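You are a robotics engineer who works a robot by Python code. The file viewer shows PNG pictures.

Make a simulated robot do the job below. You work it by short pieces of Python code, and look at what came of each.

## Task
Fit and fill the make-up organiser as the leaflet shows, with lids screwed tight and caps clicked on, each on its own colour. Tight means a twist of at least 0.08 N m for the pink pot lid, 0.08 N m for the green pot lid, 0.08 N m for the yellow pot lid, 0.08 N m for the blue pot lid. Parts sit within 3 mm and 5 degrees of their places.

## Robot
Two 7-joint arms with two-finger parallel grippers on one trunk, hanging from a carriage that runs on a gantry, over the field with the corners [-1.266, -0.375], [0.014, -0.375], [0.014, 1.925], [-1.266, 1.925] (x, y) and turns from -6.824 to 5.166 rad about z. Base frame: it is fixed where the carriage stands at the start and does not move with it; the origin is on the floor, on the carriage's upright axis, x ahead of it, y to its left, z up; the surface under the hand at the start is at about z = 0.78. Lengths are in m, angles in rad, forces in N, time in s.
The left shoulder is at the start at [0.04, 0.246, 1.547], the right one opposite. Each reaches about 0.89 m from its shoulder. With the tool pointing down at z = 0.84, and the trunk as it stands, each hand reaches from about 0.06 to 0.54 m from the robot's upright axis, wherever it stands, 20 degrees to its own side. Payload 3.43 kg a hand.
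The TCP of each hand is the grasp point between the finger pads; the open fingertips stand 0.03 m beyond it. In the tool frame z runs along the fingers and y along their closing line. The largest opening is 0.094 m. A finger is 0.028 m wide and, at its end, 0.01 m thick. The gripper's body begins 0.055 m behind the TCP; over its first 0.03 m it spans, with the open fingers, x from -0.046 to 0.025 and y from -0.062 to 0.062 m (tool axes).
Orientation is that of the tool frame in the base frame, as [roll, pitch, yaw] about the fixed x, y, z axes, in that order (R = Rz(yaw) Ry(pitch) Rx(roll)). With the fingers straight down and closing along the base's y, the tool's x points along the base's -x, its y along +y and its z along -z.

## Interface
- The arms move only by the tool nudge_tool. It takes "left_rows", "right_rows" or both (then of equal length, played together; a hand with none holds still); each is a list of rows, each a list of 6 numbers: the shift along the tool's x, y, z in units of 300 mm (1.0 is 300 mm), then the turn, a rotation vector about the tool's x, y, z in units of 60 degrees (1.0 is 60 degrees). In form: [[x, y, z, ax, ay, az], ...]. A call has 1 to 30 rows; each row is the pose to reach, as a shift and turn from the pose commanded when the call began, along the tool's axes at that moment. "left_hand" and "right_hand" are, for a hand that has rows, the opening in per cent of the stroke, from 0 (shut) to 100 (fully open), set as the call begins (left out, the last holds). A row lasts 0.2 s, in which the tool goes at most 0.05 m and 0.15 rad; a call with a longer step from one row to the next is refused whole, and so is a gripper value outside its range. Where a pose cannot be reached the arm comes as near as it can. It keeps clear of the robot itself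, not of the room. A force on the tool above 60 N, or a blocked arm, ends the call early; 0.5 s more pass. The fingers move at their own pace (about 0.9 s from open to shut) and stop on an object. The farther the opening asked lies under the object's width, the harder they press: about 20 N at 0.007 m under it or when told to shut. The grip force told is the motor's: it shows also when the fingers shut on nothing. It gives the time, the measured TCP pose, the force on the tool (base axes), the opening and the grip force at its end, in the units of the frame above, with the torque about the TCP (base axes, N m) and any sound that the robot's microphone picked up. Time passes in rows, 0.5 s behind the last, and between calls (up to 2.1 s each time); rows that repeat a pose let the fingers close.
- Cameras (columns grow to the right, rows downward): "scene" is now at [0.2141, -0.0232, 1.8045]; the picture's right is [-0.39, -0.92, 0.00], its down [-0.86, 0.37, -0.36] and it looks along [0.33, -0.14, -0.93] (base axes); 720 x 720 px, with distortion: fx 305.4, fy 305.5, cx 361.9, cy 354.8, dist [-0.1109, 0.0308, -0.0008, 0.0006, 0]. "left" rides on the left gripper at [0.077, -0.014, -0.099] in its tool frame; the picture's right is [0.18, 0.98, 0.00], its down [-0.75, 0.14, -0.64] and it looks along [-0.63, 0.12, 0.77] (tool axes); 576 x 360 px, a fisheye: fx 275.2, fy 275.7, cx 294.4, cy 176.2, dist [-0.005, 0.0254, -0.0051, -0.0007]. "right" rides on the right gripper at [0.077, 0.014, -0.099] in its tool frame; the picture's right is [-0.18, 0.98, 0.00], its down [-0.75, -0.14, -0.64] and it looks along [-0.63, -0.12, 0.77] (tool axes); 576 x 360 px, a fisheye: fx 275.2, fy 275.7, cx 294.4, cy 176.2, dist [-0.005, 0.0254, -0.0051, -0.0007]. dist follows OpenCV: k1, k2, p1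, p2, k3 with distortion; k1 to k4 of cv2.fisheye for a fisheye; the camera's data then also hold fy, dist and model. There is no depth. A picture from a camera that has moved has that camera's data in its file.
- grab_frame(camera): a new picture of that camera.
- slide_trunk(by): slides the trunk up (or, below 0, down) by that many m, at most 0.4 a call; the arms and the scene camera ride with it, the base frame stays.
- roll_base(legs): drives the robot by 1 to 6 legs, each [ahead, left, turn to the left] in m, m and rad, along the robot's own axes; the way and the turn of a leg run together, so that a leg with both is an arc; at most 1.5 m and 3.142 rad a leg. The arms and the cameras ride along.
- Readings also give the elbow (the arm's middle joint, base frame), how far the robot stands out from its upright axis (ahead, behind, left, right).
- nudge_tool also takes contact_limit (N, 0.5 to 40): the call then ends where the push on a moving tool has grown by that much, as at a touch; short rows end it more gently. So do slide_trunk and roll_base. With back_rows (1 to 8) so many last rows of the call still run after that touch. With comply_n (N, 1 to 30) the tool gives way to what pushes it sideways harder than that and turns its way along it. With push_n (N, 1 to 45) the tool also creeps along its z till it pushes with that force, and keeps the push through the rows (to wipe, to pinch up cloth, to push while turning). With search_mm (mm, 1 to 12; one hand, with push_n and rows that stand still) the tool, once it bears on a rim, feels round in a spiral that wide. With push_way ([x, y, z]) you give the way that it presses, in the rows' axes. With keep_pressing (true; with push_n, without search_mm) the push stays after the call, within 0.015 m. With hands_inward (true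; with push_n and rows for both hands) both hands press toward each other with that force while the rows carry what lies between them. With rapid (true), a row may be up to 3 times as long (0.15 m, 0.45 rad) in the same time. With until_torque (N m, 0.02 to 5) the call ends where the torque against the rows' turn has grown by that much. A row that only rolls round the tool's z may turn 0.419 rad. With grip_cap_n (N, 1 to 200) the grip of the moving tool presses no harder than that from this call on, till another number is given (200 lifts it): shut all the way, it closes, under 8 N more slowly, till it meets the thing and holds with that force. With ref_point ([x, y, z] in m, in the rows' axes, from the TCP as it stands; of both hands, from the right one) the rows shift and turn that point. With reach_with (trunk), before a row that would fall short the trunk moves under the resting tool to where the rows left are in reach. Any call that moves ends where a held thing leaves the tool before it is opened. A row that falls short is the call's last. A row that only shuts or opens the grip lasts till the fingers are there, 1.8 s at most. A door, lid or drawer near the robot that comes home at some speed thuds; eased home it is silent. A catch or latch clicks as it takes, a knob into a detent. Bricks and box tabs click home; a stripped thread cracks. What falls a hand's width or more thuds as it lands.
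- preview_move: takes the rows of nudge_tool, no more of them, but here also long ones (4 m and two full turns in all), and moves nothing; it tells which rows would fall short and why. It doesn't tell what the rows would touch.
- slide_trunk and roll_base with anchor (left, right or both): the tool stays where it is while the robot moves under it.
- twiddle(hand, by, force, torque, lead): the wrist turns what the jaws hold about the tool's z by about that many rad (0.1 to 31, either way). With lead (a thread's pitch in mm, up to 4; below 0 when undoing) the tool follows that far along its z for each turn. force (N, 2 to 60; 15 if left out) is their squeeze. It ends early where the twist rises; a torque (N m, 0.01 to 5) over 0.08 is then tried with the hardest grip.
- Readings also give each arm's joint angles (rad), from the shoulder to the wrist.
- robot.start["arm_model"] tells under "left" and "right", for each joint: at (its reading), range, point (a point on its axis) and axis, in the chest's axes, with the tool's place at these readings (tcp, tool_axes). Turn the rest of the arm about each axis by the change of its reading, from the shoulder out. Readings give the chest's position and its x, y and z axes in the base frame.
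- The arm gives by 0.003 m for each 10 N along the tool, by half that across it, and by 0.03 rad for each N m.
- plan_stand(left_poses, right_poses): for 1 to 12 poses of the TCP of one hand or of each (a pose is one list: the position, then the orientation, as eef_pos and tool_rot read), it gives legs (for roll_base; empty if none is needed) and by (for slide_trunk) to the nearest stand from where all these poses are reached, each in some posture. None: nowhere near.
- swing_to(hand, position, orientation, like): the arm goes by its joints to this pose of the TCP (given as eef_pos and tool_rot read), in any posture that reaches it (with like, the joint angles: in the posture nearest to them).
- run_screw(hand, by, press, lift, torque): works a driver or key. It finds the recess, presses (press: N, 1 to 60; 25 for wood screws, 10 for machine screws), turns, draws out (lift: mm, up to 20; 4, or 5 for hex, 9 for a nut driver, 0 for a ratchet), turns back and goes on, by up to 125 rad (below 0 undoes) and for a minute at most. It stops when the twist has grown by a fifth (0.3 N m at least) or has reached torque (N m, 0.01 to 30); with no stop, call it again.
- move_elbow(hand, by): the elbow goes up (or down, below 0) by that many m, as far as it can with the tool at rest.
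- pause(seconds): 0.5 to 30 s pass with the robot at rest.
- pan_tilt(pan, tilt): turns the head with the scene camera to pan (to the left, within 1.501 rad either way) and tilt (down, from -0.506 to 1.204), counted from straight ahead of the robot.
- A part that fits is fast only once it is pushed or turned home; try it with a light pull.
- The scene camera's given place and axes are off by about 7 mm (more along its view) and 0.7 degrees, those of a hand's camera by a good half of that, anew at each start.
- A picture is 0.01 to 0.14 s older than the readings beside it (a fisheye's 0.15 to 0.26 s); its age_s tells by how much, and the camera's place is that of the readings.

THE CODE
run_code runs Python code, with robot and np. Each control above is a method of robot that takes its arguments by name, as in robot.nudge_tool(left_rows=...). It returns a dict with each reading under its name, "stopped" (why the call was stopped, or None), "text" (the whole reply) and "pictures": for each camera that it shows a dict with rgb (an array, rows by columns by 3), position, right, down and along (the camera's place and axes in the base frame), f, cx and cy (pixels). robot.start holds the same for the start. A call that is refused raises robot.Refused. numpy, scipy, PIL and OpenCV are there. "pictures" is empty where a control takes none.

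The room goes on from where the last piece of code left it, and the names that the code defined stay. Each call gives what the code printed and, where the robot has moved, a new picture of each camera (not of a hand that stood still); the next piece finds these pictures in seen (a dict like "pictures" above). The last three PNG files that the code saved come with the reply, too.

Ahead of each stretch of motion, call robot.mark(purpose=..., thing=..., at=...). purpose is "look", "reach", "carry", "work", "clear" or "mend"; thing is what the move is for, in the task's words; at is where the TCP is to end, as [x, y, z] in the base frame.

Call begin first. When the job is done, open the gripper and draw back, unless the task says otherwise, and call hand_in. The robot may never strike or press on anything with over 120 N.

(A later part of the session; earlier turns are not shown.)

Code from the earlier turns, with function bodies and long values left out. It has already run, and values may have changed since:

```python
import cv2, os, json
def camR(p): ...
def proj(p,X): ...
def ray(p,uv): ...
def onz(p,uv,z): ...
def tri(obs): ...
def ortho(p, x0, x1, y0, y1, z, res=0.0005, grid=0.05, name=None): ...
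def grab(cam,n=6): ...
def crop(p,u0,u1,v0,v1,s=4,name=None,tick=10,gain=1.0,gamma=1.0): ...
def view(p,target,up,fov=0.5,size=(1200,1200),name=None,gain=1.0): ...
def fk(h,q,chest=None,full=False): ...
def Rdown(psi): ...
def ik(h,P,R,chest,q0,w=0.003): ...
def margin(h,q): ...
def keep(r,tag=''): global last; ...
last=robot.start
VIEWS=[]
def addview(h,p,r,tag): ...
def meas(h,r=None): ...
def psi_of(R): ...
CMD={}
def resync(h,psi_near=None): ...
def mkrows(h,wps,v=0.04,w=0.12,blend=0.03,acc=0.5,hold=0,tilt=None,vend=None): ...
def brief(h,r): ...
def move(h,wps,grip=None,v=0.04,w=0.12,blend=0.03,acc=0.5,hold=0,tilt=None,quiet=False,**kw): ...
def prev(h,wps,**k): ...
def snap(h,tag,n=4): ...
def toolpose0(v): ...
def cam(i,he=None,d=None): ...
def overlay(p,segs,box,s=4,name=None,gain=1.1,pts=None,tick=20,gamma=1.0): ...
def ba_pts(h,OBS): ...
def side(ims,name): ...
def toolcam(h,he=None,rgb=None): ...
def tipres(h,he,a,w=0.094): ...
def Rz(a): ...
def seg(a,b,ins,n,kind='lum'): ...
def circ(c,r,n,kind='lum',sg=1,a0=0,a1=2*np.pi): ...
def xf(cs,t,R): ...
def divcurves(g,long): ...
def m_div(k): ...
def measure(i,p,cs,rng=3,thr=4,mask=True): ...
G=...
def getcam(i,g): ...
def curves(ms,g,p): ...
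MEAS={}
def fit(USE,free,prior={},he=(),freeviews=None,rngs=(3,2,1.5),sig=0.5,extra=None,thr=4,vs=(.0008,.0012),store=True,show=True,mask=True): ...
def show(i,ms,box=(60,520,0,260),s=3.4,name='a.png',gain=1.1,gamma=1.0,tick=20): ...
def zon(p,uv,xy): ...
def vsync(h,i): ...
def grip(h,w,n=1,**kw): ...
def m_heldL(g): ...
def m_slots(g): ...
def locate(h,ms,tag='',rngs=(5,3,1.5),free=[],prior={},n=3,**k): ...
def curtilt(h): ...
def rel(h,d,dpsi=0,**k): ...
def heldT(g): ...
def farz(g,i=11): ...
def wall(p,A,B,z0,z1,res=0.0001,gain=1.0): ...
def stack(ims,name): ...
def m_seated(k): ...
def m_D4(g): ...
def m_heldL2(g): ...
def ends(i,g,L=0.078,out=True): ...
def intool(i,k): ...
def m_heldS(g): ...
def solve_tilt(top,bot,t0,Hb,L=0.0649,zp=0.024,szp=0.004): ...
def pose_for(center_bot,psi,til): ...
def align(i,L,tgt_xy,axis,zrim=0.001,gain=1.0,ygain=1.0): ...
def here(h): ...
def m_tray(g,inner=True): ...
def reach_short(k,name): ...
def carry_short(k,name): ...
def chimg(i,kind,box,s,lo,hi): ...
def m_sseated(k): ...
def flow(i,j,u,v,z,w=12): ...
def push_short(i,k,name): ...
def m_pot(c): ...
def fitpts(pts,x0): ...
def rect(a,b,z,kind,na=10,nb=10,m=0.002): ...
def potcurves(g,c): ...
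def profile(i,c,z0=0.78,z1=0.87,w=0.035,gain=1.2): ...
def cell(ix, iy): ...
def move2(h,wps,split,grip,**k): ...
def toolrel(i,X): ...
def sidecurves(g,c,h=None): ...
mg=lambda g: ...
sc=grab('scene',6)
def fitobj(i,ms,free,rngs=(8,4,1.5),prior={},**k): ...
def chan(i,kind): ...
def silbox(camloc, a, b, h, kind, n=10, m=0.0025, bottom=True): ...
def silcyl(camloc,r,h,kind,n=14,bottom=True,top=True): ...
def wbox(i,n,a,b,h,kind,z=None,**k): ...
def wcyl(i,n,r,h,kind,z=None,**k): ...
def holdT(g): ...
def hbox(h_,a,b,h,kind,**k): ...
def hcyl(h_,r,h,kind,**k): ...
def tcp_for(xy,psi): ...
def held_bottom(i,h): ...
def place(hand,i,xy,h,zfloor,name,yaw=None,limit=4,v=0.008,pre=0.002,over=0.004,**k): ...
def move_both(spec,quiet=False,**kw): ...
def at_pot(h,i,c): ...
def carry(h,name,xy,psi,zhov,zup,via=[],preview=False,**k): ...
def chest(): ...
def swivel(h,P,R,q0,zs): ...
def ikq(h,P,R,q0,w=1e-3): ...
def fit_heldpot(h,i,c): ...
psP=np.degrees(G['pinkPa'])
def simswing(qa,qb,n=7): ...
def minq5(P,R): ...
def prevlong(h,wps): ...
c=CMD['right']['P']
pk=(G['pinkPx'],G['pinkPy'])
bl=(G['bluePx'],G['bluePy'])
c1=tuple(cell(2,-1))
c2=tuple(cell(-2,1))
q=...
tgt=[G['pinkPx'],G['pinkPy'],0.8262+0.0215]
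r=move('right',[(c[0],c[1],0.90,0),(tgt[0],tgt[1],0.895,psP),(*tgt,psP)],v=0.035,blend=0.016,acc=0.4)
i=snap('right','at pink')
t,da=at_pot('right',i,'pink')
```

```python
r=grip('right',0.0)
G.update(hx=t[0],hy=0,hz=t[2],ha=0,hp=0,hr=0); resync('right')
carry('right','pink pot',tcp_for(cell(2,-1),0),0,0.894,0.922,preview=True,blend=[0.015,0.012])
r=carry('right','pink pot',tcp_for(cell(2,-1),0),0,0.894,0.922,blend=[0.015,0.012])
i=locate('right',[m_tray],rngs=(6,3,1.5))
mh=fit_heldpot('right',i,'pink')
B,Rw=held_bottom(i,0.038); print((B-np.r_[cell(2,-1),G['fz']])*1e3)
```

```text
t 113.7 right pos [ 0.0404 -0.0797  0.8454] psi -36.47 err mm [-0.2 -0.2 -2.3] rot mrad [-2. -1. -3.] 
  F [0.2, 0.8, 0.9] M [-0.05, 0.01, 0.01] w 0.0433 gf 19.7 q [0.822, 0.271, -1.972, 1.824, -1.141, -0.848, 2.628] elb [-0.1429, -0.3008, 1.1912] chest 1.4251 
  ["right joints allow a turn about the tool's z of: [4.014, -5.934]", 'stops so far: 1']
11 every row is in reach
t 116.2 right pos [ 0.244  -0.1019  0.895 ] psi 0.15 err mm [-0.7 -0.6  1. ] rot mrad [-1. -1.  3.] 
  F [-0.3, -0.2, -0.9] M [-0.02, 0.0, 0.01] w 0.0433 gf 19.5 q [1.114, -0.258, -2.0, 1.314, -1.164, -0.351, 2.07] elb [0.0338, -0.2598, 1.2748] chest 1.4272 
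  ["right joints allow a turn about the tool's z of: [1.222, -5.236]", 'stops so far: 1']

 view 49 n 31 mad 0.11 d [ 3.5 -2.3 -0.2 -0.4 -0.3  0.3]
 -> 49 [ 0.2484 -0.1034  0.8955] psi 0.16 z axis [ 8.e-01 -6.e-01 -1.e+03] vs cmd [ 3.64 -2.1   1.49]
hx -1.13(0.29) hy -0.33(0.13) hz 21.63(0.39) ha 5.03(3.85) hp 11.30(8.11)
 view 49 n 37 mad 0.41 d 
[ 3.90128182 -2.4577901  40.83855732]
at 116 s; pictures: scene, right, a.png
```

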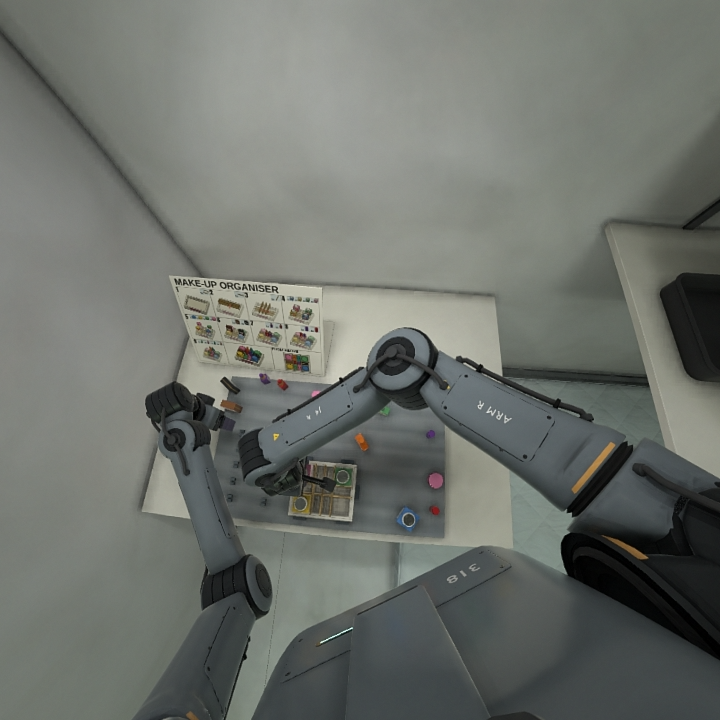

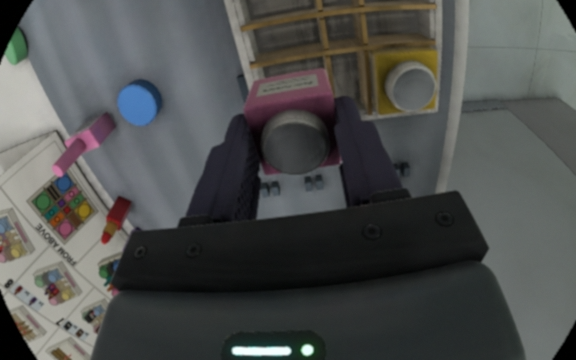

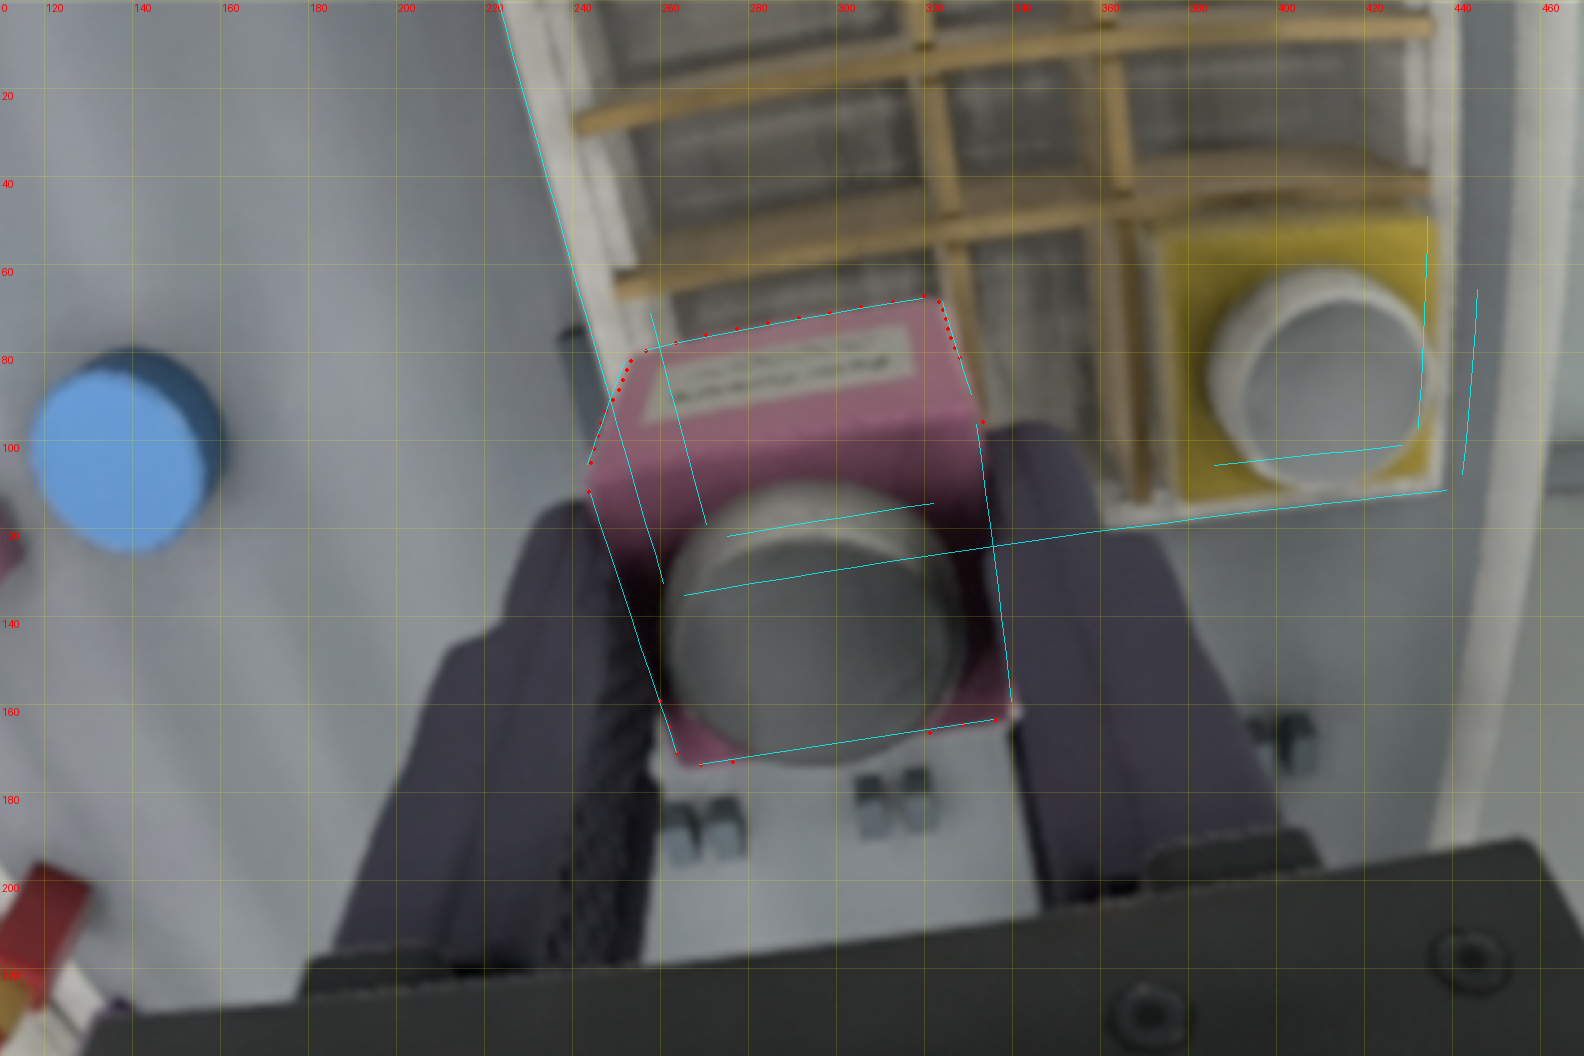

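```python
def m_grid(g):
    cs=[]; t=0.0016; P=g['pitch']; z=0.0066
    for s in (1,-1):
        for k in (-1,0,1):
            for a,b,n in ((-.060,-.017,7),(-.009,.009,3),(.017,.060,7)): cs.append(seg([k*P+s*t,a,z],[k*P+s*t,b,z],[-s,0,0],n,'wood'))
        for k in (-.5,.5):
            for a,b,n in ((-.073,-.031,7),(-.021,-.005,3),(.005,.021,3),(.031,.073,7)): cs.append(seg([a,k*P+s*t,z],[b,k*P+s*t,z],[0,-s,0],n,'wood'))
    return xf(cs,[g['tx'],g['ty'],g['tz']],Rz(g['ta']))
def m_rim(g):
    ax,ay=g['ax'],g['ay']; cs=[]
    for s in (1,-1): cs+=[seg([s*ax,-ay+.003,0],[s*ax,ay-.003,0],[-s,0,0],30),seg([-ax+.003,s*ay,0],[ax-.003,s*ay,0],[0,-s,0],36)]
    return xf(cs,[g['tx'],g['ty'],g['tz']],Rz(g['ta']))
VIEWS[49]['d']=np.zeros(6)
show(49,[m_rim,m_grid],box=(200,470,0,150),s=5.5,gamma=0.8,name='a.png')
fit({49:[m_rim,m_grid]},[],rngs=(5,3,1.5),vs=(.002,.002),thr=3)
show(49,[m_rim,m_grid],box=(200,470,0,150),s=5.5,gamma=0.8,name='b.png')
B,Rw=held_bottom(49,0.038); print((B-np.r_[cell(2,-1),G['fz']])*1e3)
sc2=grab('scene',6); side([crop(sc,280,370,445,535,s=8),crop(sc2,280,370,445,535,s=8)],'c.png')
```

```text
view 49 n 106 mad 0.12 d [ 0.4 -0.7  5.4 -0.8  0.1  1.1]
[ 0.75453499 -0.95118355 46.48913622]
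at 116 s; pictures: a.png, b.png, c.png
```

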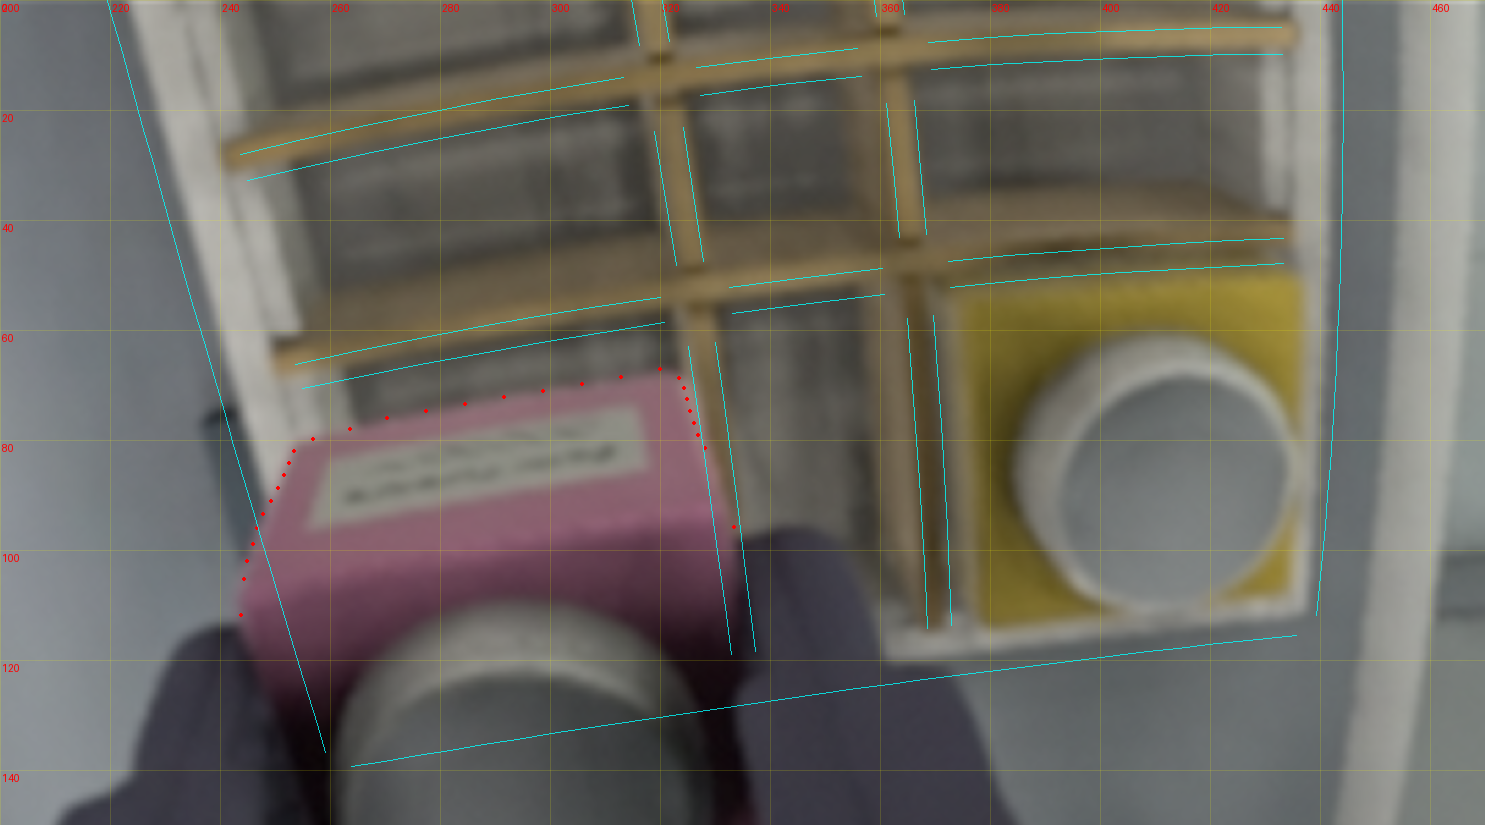

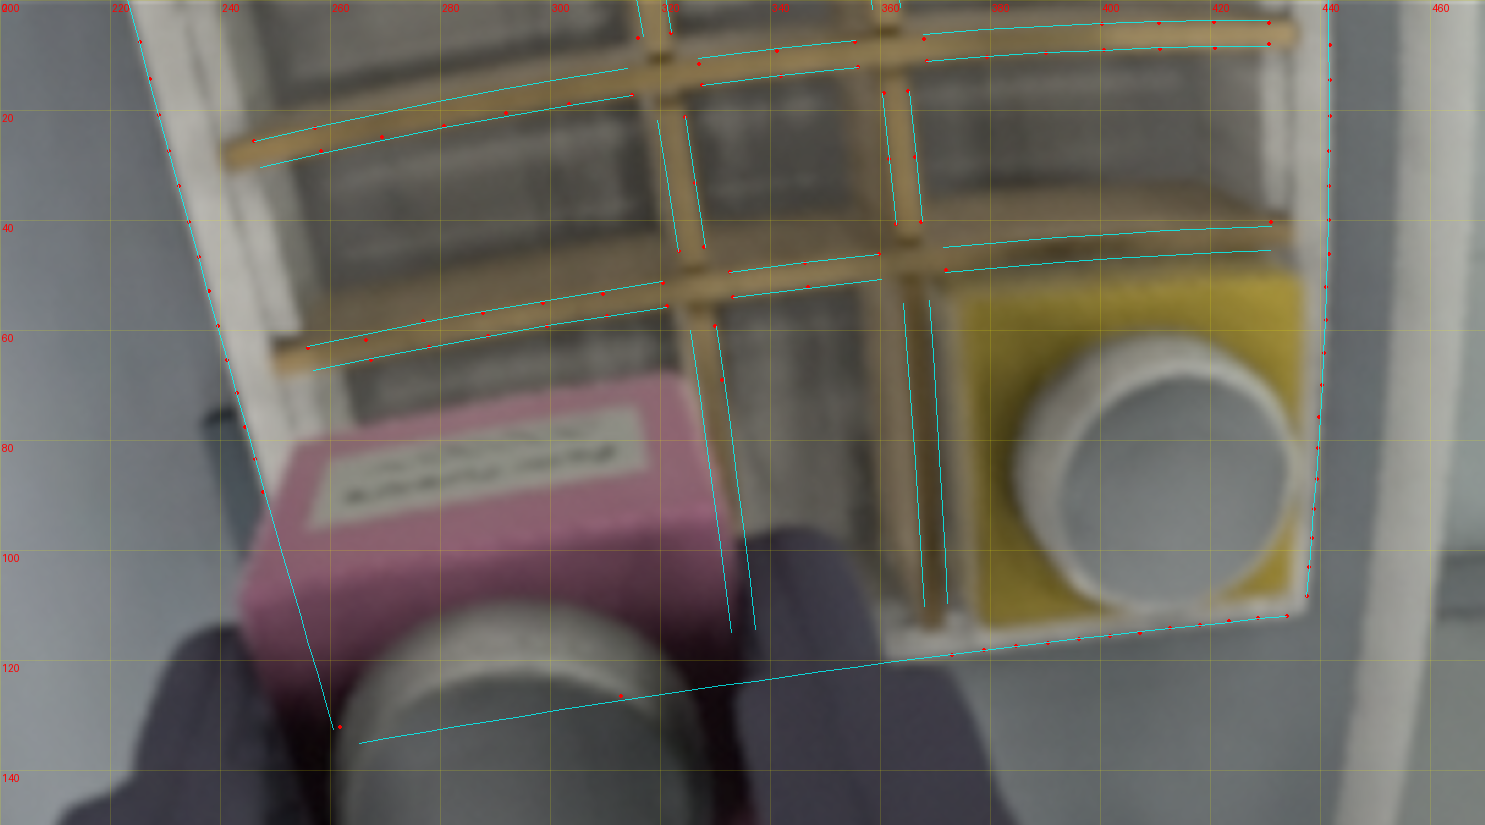

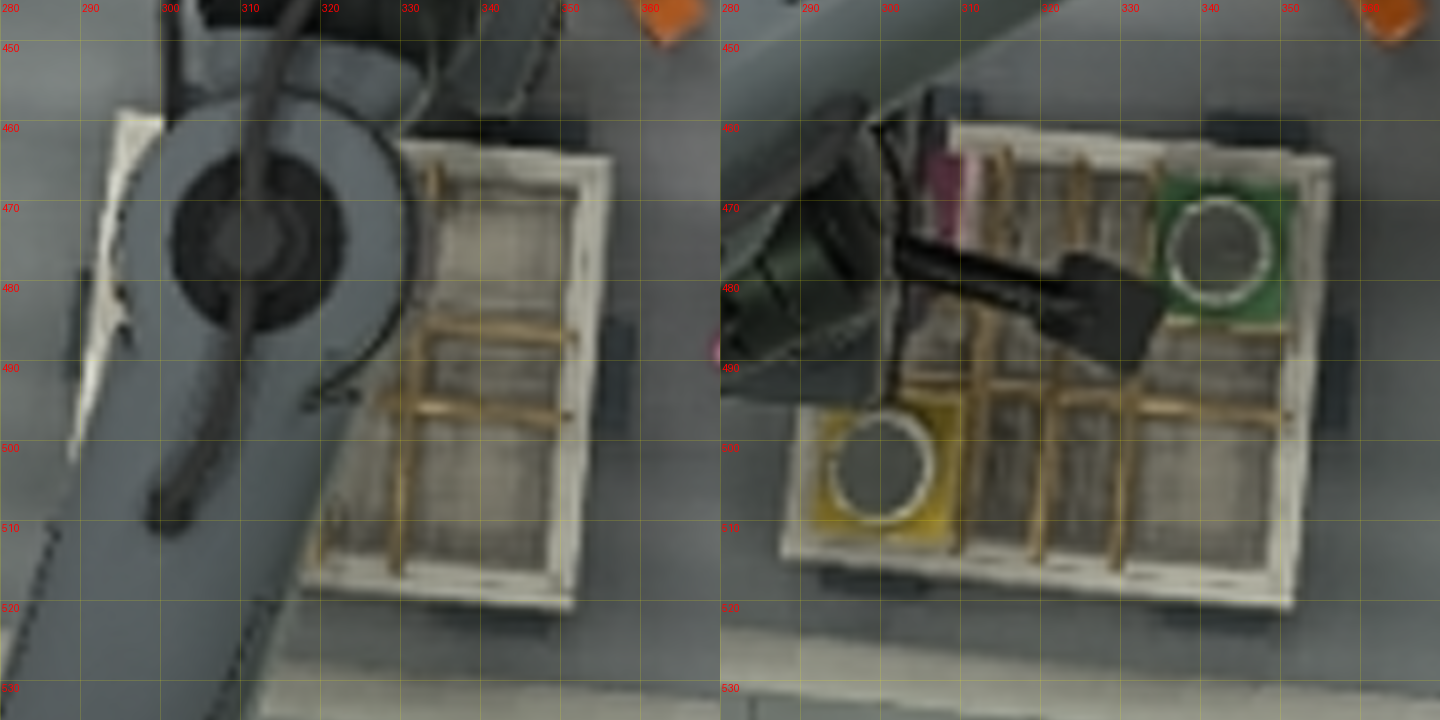

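```python
r=place('right',49,cell(2,-1),0.038,G['fz'],'pink pot',yaw=0,pre=0.006,v=0.005)
D0={'left':np.zeros(6),'right':np.array([0.0005,0,0.003,0,0,0])}
def traym(i):
    front=cam(i)['position'][1]>G['ty']+G['ay']-0.004
    def m(g):
        ax,ay,bx,by=g['ax'],g['ay'],g['bx'],g['by']; cs=[]
        for s in (1,-1):
            cs+=[seg([s*ax,-ay+.003,0],[s*ax,ay-.003,0],[-s,0,0],30)]
            if s<0 or not front: cs+=[seg([-ax+.003,s*ay,0],[ax-.003,s*ay,0],[0,-s,0],36)]
            else: cs+=[seg([u*.047,ay,0],[u*(ax-.003),ay,0],[0,-1,0],8) for u in (1,-1)]
            cs+=[seg([u*.004,s*by,0],[u*.022,s*by,0],[0,s,0],4) for u in (1,-1)]+[seg([s*bx,-.009,0],[s*bx,.009,0],[s,0,0],4)]
        return xf(cs,[g['tx'],g['ty'],g['tz']],Rz(g['ta']))
    return [m,m_grid]
def loctray(h,extra=[],i=None,showit=False):
    if i is None: i=snap(h,'tray',3)
    v=VIEWS[i]; v['T0']=toolpose0(v); v['T0']=(v['T0'][0]+D0[h][:3],v['T0'][1]); best=None
    ms=traym(i)+extra
    for dz in (0,0.002,-0.002):
        v['d']=np.array([0,0,dz,0,0,0.])
        g=fit({i:ms},[],rngs=(4,2,1.5),vs=(.0018,.0018),thr=3,show=False)
        p=cam(i); X=np.concatenate([c[0] for c in curves(ms,G,p)]); M=MEAS[i]
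        e=((proj(p,X[M[:,0].astype(int)])-M[:,1:3])*M[:,3:5]).sum(1); sc_=(np.abs(e)<0.5).sum()
        if best is None or sc_>best[0]: best=(sc_,len(e),v['d'].copy(),M)
    v['d']=best[2]; MEAS[i]=best[3]; p=cam(i)
    print(' tray ->',i,'inliers %d/%d'%best[:2],'d',np.round(best[2]*1e3,1),'P',np.round(p['P'],4),'psi %.2f'%psi_of(p['R']),'z',np.round(p['R'][:2,2]*1e3,1),'vs cmd',np.round((p['P']-CMD[h]['P'])*1e3,1))
    if showit: show(i,ms,box=(60,520,0,260),s=3.4,gamma=0.8)
    return i
i=loctray('right',showit=True); B,Rw=held_bottom(i,0.038); print((B-np.r_[cell(2,-1),G['fz']])*1e3)
```

```text
bottom [ 0.246  -0.1023  0.8415] correct [ -0.8   1.  -46.5] yaw -0.43 up axis [  11.    1. 1000.]
t 119.1 right pos [ 0.2434 -0.1009  0.8554] psi -0.55 err mm [-0.6 -0.5 11.9] rot mrad [ 2. -2. -2.] 
  F [1.1, 0.3, 1.1] M [0.07, 0.01, -0.01] w 0.0433 gf 20.7 q [1.004, -0.262, -2.004, 1.18, -1.11, -0.401, 1.953] elb [0.0265, -0.2416, 1.2479] chest 1.4267 
  ["right joints allow a turn about the tool's z of: [1.745, -5.236]", 'stops so far: 1', "stopped in row 12 (right hand): the force on the tool changed by as much as was asked; the commanded pose now lies on the row's line, as far along as the tool got"]
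 tray -> 50 inliers 74/94 d [-0.5  0.1 -4.  -1.   0.6  3. ] P [ 0.2444 -0.0999  0.8548] psi -0.35 z [0.4 1. ] vs cmd [ 1.   1.  -0.6]
[-0.12503361  1.10722556  0.17009129]
at 119 s; pictures: scene, right, a.png
```

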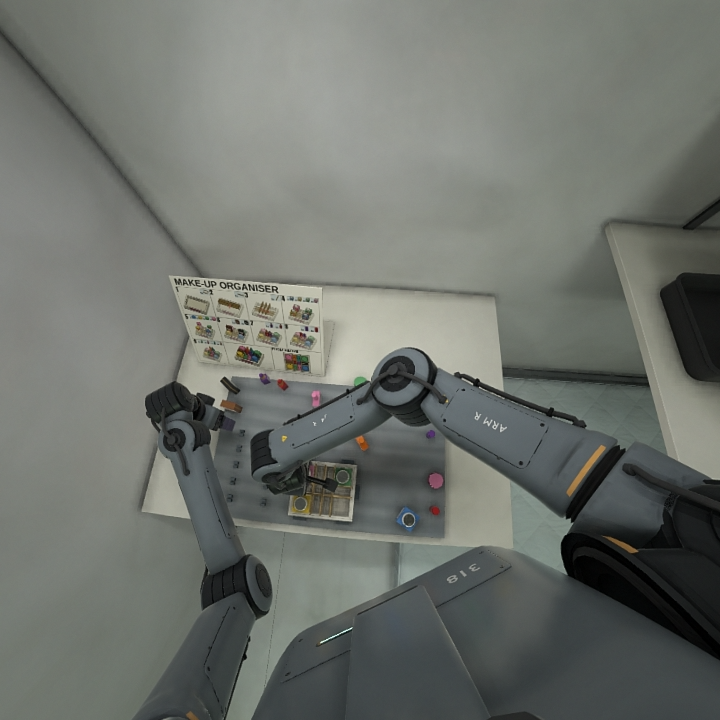

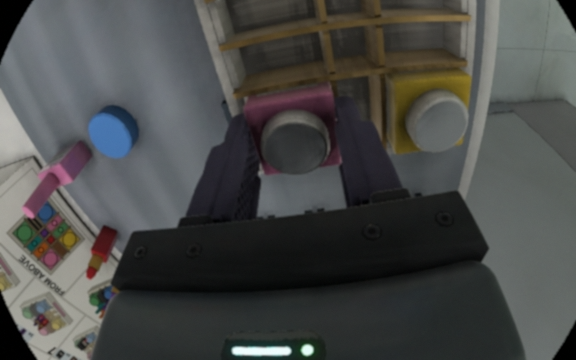

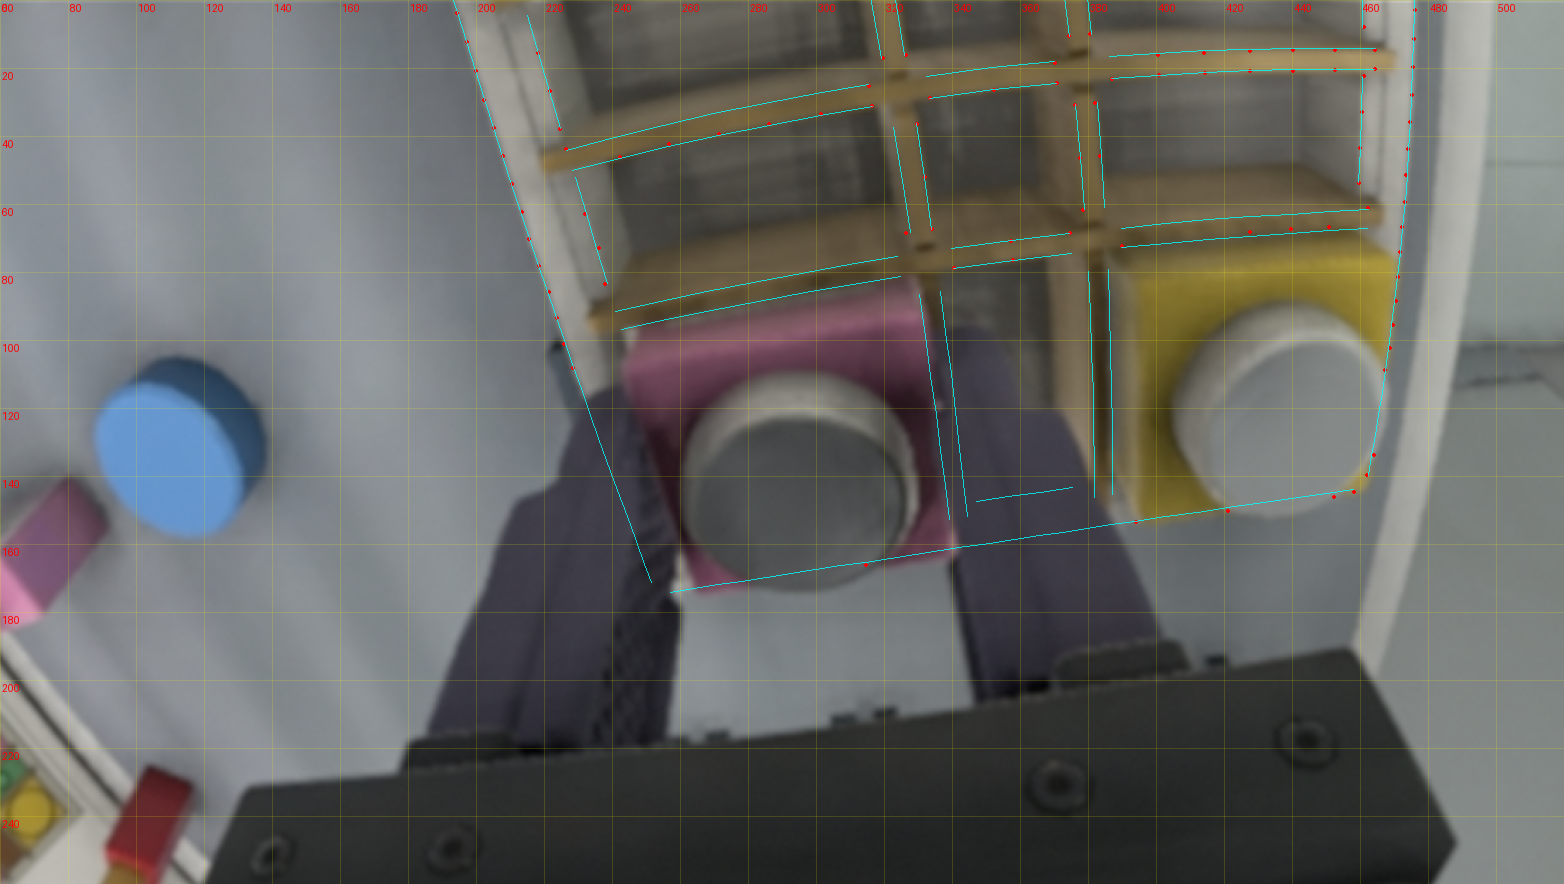

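```python
D0['right']=np.zeros(6)
def grab(cam_,n=4,verbose=False):
    ps=[]; prev_=None
    for k in range(n+5):
        r_=robot.grab_frame(camera=cam_); q=r_['pictures'][cam_]; a=q['rgb'].astype(np.float32)
        sm=cv2.GaussianBlur(a.mean(2),(0,0),1.0)
        ch=0 if prev_ is None else np.percentile(np.abs(sm-prev_-np.median(sm-prev_)),99)
        if verbose: print('  frame',k,'age',q.get('age_s'),'change %.1f'%ch,np.round(q['position'],4))
        if ch>4: ps=[]
        ps.append(q); prev_=sm
        if len(ps)>=n: break
    p=dict(ps[-1]); p['rgb']=np.mean([q['rgb'].astype(np.float32) for q in ps],0).astype(np.float32); return p
vsync('right',50)
robot.mark(purpose='clear',thing='pink pot',at=list(CMD['right']['P']+[0,0,0.04]))
r=grip('right',0.062)
c=CMD['right']['P']; psB=np.degrees(G['bluePa'])+90; tgt=[G['bluePx'],G['bluePy'],0.8262+0.0215]
wps=[(c[0],c[1],0.895,0),(tgt[0],tgt[1],0.893,psB),(*tgt,psB)]
prev('right',wps,v=0.04,blend=0.015,acc=0.4)
robot.mark(purpose='reach',thing='blue pot',at=tgt)
r=move('right',wps,v=0.04,blend=0.015,acc=0.4)
p=grab('right',5,True)
i=snap('right','at blue'); t,da=at_pot('right',i,'blue')
```

```text
vsync [ 1.   1.  -0.6] [-0.6  1.6  3.5]
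t 119.8 right pos [ 0.2434 -0.1011  0.8553] psi -0.55 err mm [-1.  -1.2  0.5] rot mrad [ 1. -1. -3.] 
  F [-0.5, 0.3, -0.6] M [-0.01, 0.02, 0.0] w 0.0626 gf 0.2 q [1.005, -0.262, -2.004, 1.18, -1.11, -0.401, 1.953] elb [0.0237, -0.2388, 1.2476] chest 1.4268 
  ["right joints allow a turn about the tool's z of: [1.745, -5.236]", 'stops so far: 1']
13 every row is in reach
t 122.8 right pos [-0.0352 -0.0098  0.8486] psi 57.33 err mm [-0.1  0.1  0.9] rot mrad [-0.  3. -3.] 
  F [-0.2, 0.6, 0.4] M [0.01, 0.01, 0.0] w 0.0626 gf 0.1 q [0.873, 0.152, -2.307, 1.967, -1.04, -0.948, 1.297] elb [-0.1086, -0.2934, 1.1948] chest 1.4271 
  ["right joints allow a turn about the tool's z of: [5.585, -4.538]", 'stops so far: 1']
  frame 0 age 0.226 change 0.0 [-0.0883 -0.0663  0.9488]
  frame 1 age 0.226 change 4.8 [-0.0883 -0.0663  0.9488]
  frame 2 age 0.226 change 2.1 [-0.0883 -0.0663  0.9488]
  frame 3 age 0.226 change 1.3 [-0.0883 -0.0663  0.9488]
  frame 4 age 0.226 change 1.2 [-0.0883 -0.0663  0.9488]
  frame 5 age 0.226 change 1.0 [-0.0883 -0.0663  0.9488]
bluePx -30.77(0.13) bluePy -8.32(0.12) bluePa -568.32(4.58) bluePz 819.17(0.35)
 view 51 n 55 mad 0.29 d 
in tool [-2.4 -3.  30.1] yaw 0.1
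at 123 s; pictures: scene, right, a.png
```

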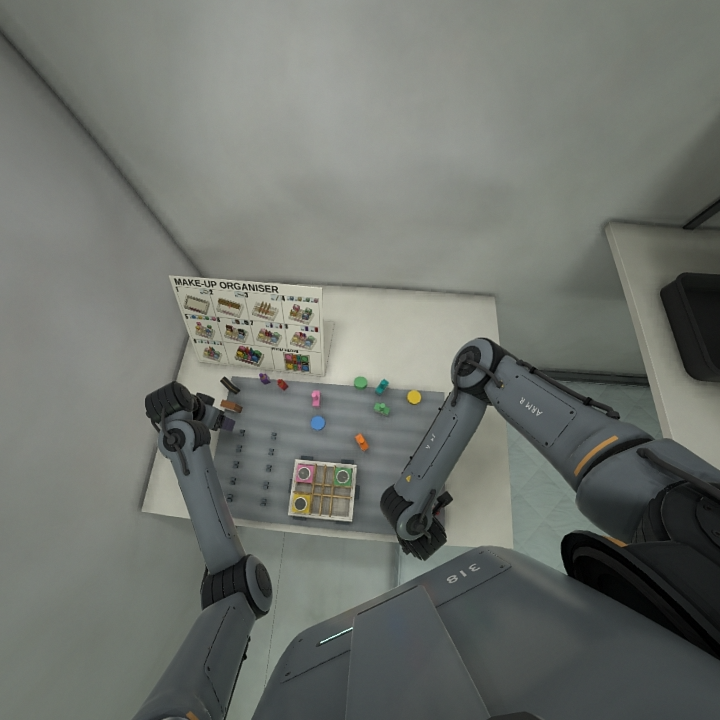

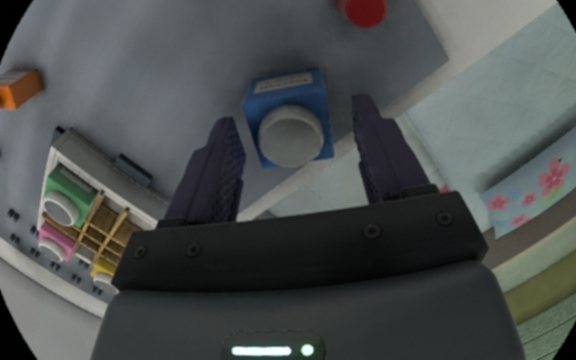

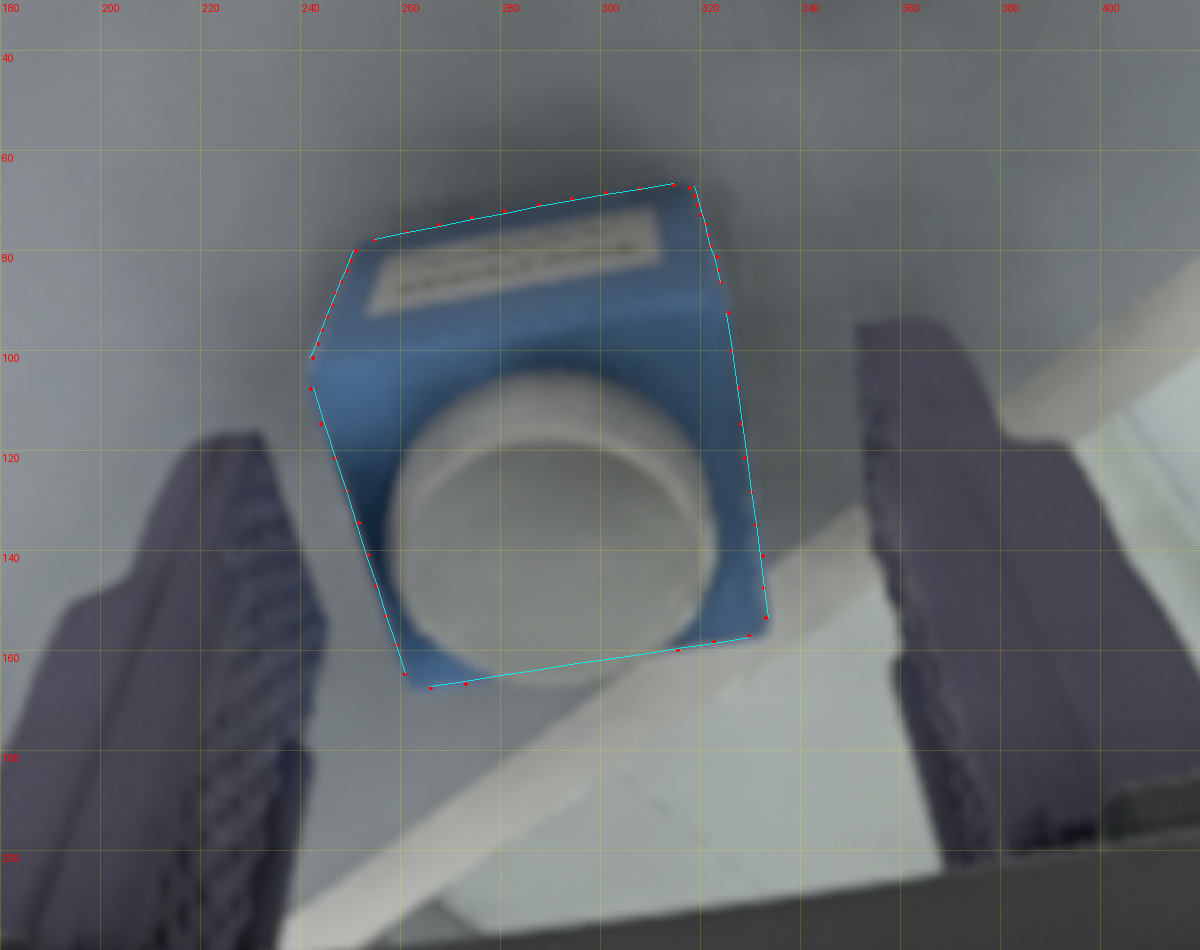

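```python
r=keep(robot.pause(seconds=0.5),'pause'); brief('right',r)
i=snap('right','at blue'); t,da=at_pot('right',i,'blue')
```

```text
t 123.3 right pos [-0.0349 -0.0099  0.8491] psi 57.27 err mm [ 0.2 -0.   1.4] rot mrad [ 1.  2. -4.] 
  F [0.3, -0.4, -0.4] M [-0.01, -0.02, 0.0] w 0.0626 gf 0.0 q [0.874, 0.154, -2.309, 1.969, -1.038, -0.948, 1.297] elb [-0.1078, -0.2955, 1.1942] chest 1.427 
  ['stops so far: 1']
bluePx -32.12(0.12) bluePy -7.64(0.12) bluePa -567.45(4.28) bluePz 825.02(0.31)
 view 52 n 54 mad 0.30 d 
in tool [-2.1 -1.2 24.7] yaw 0.2
at 123 s; pictures: scene, a.png
```

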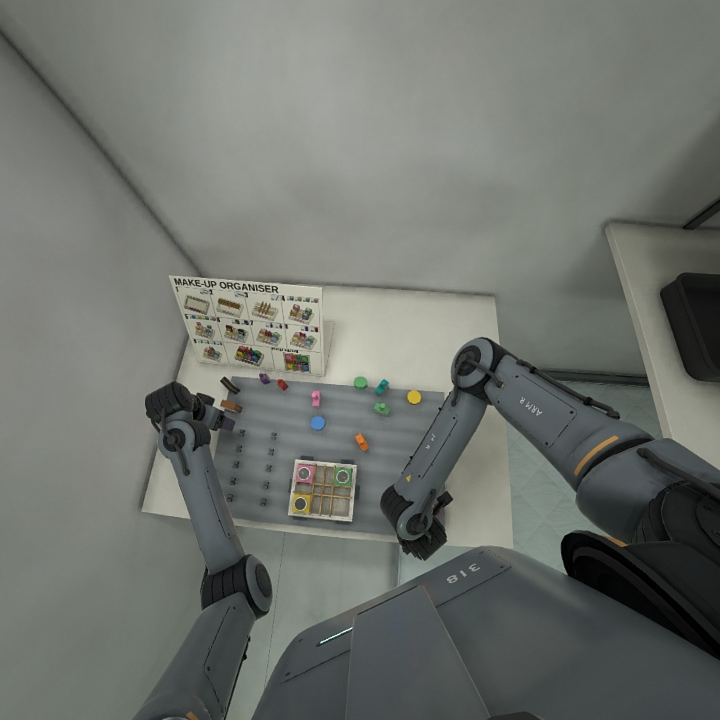

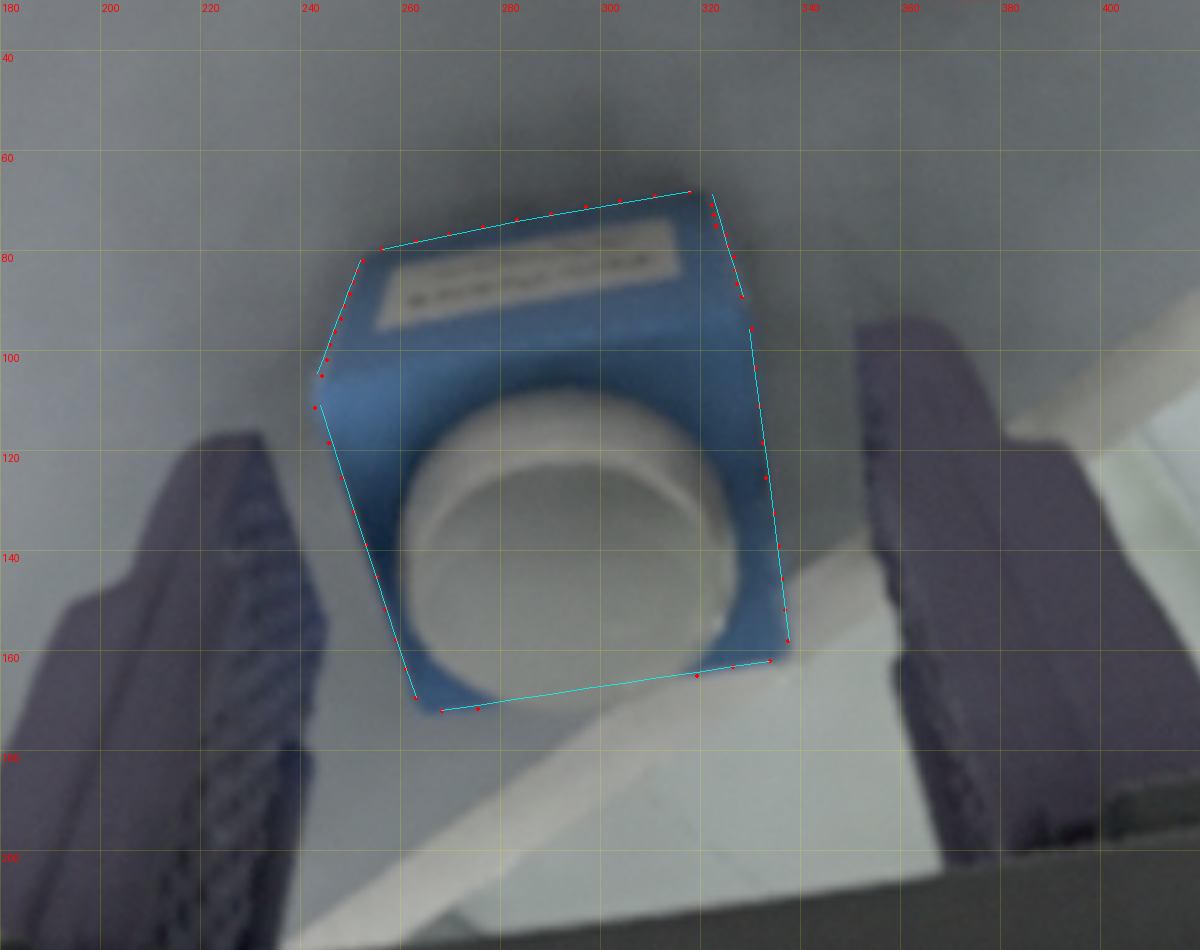

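```python
def reltool(h,d,**k): return rel(h,CMD[h]['R']@np.array(d),**k)
r=reltool('right',[-0.001,-0.001,0.002],v=0.004,quiet=True)
r=grip('right',0.0)
G.update(hx=-0.0011,hy=0,hz=0.0227,ha=0,hp=0,hr=0); resync('right')
r=carry('right','blue pot',tcp_for(cell(-2,1),0),0,0.893,0.910,blend=[0.015,0.008],hold=1)
i=loctray('right')
mh=fit_heldpot('right',i,'blue')
B,Rw=held_bottom(i,0.038); print((B-np.r_[cell(-2,1),G['fz']])*1e3)
show(i,traym(i)+[mh],box=(110,470,0,240),s=4.4,gamma=0.8)
```

```text
t 125.5 right pos [-0.0339 -0.0085  0.8469] psi 57.27 err mm [-0.2  1.1  1.2] rot mrad [ 1.  2. -4.] 
  F [-0.5, -0.3, -0.7] M [0.0, -0.02, 0.04] w 0.0433 gf 19.8 q [0.81, 0.216, -2.232, 1.953, -1.059, -0.984, 1.208] elb [-0.1339, -0.2882, 1.1824] chest 1.4272 
  ["right joints allow a turn about the tool's z of: [5.585, -4.538]", 'stops so far: 1']
t 128.4 right pos [ 0.1416 -0.0255  0.8926] psi -0.03 err mm [ 0.2 -0.5 -0.4] rot mrad [-3.  0. -1.] 
  F [-0.6, 0.3, -1.2] M [-0.01, 0.0, -0.04] w 0.0433 gf 19.5 q [1.026, -0.175, -2.079, 1.686, -1.236, -0.578, 2.379] elb [0.0028, -0.2625, 1.2412] chest 1.4266 
  ["right joints allow a turn about the tool's z of: [0.698, -5.585]", 'stops so far: 1']
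 tray -> 53 inliers 79/103 d [-0.5 -0.5  0.2  1.1 -1.4  0.6] P [ 0.1417 -0.0253  0.8925] psi 0.05 z [ 0.9 -0.8] vs cmd [ 0.3 -0.3 -0.5]
hx -2.19(0.23) hy -0.32(0.08) hz 21.67(0.31) ha 1.61(3.55) hp 12.42(8.00)
 view 53 n 49 mad 0.43 d 
[ 0.98199461 -0.67249835 37.77573375]
at 128 s; pictures: scene, right, a.png
```

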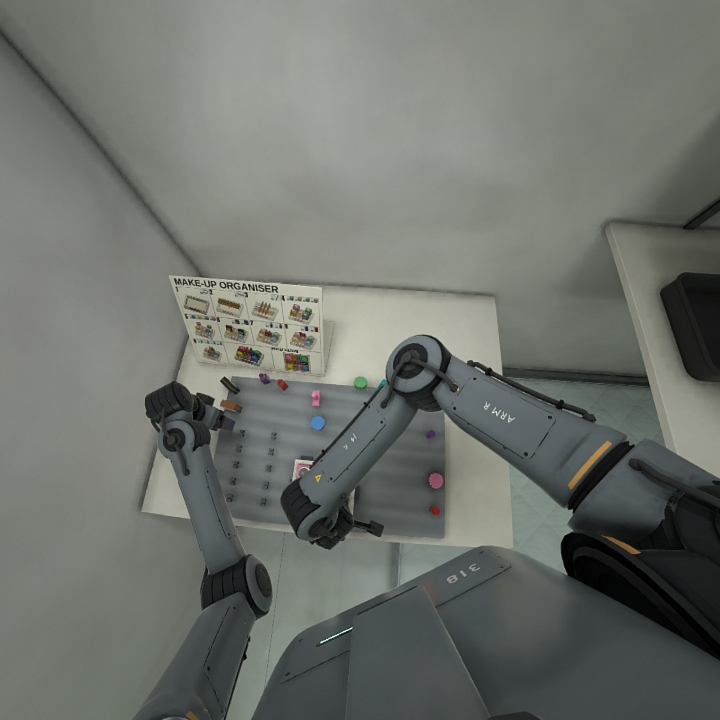

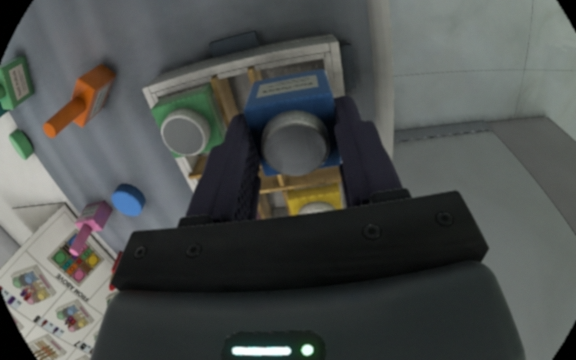

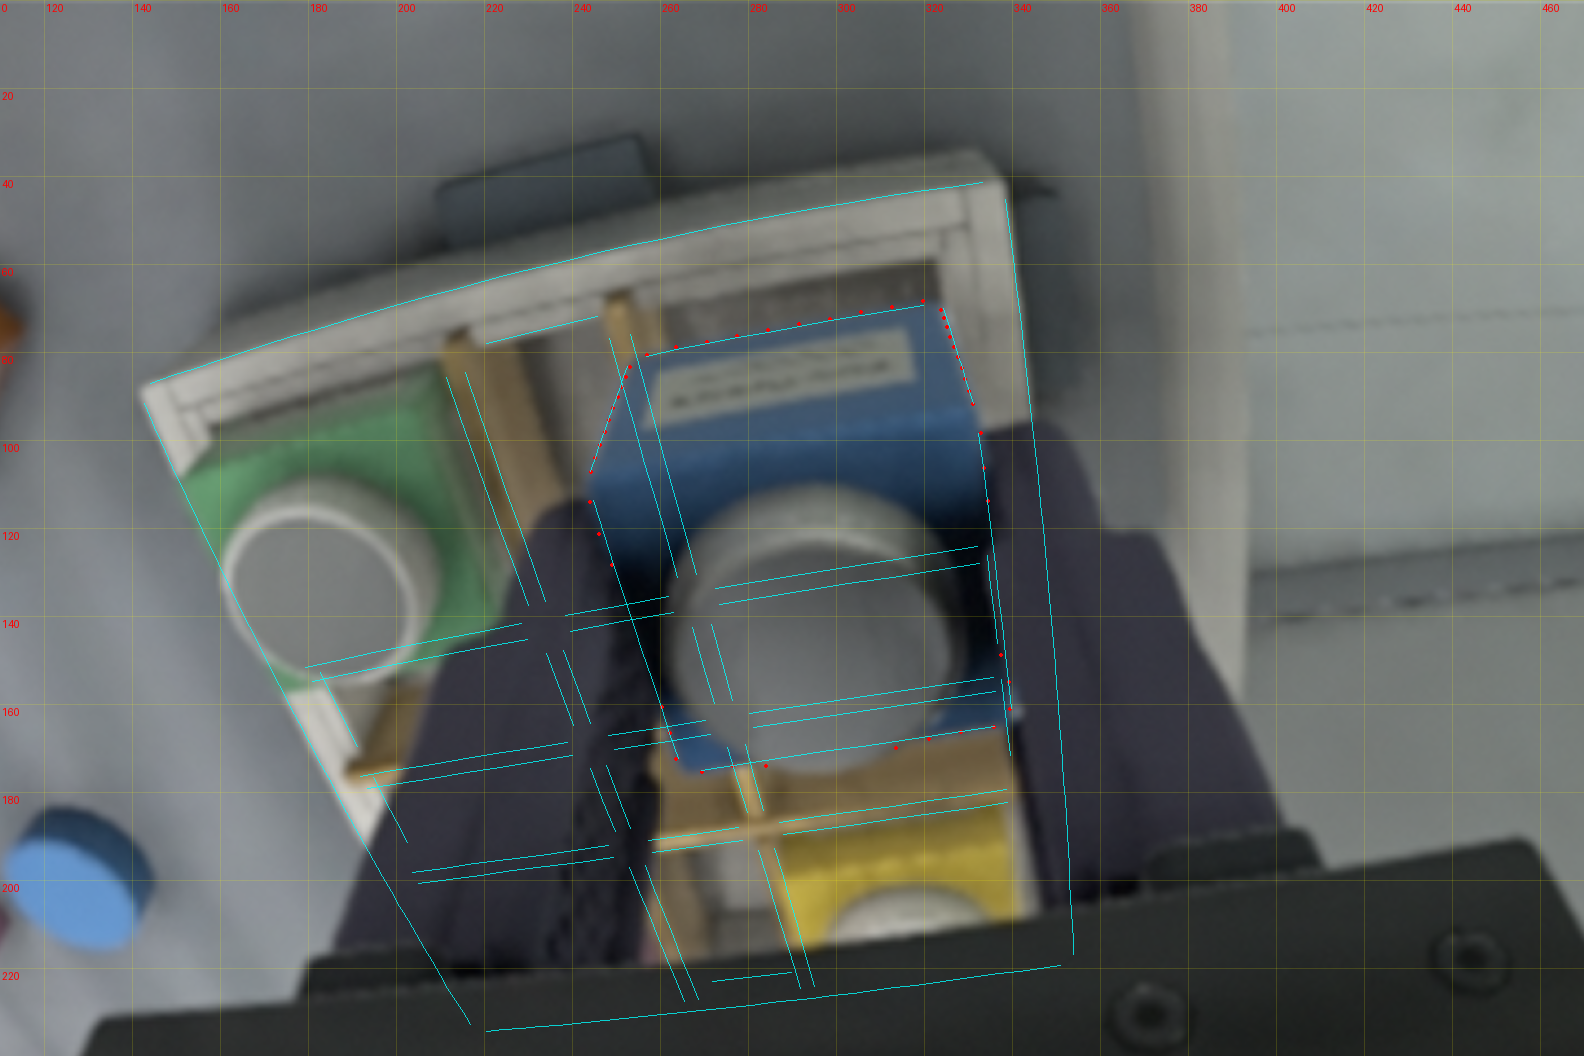

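```python
r=place('right',53,cell(-2,1),0.038,G['fz'],'blue pot',yaw=0,pre=0.005,v=0.005)
i=loctray('right'); B,Rw=held_bottom(i,0.038); print((B-np.r_[cell(-2,1),G['fz']])*1e3)
# lids from the pictures so far
side([crop(VIEWS[41]['p'],340,440,40,140,s=7),crop(VIEWS[43]['p'],0,60,50,150,s=7),crop(VIEWS[48]['p'],40,130,0,100,s=7,gain=1.3)],'a.png')
```

```text
bottom [ 0.1435 -0.0257  0.8328] correct [ -1.    0.7 -37.8] yaw -0.08 up axis [  12.    1. 1000.]
t 131.2 right pos [ 0.1394 -0.0242  0.8557] psi -0.15 err mm [-1.   0.2  4.5] rot mrad [-4. -2. -1.] 
  F [1.8, 0.6, 1.2] M [-0.08, -0.07, -0.04] w 0.0433 gf 19.3 q [0.941, -0.154, -2.103, 1.574, -1.152, -0.625, 2.243] elb [-0.0086, -0.2526, 1.2192] chest 1.4273 
  ["right joints allow a turn about the tool's z of: [4.363, -5.411]", 'stops so far: 1', "stopped in row 12 (right hand): the force on the tool changed by as much as was asked; the commanded pose now lies on the row's line, as far along as the tool got"]
 tray -> 54 inliers 67/79 d [-0.6 -0.5  0.2 -1.   0.6  0.6] P [ 0.1406 -0.025   0.8555] psi -0.05 z [ 1.4 -3.8] vs cmd [ 1.2 -0.8 -0.2]
[-0.08697024 -0.49644457  0.79662422]
at 131 s; pictures: scene, right, a.png
```

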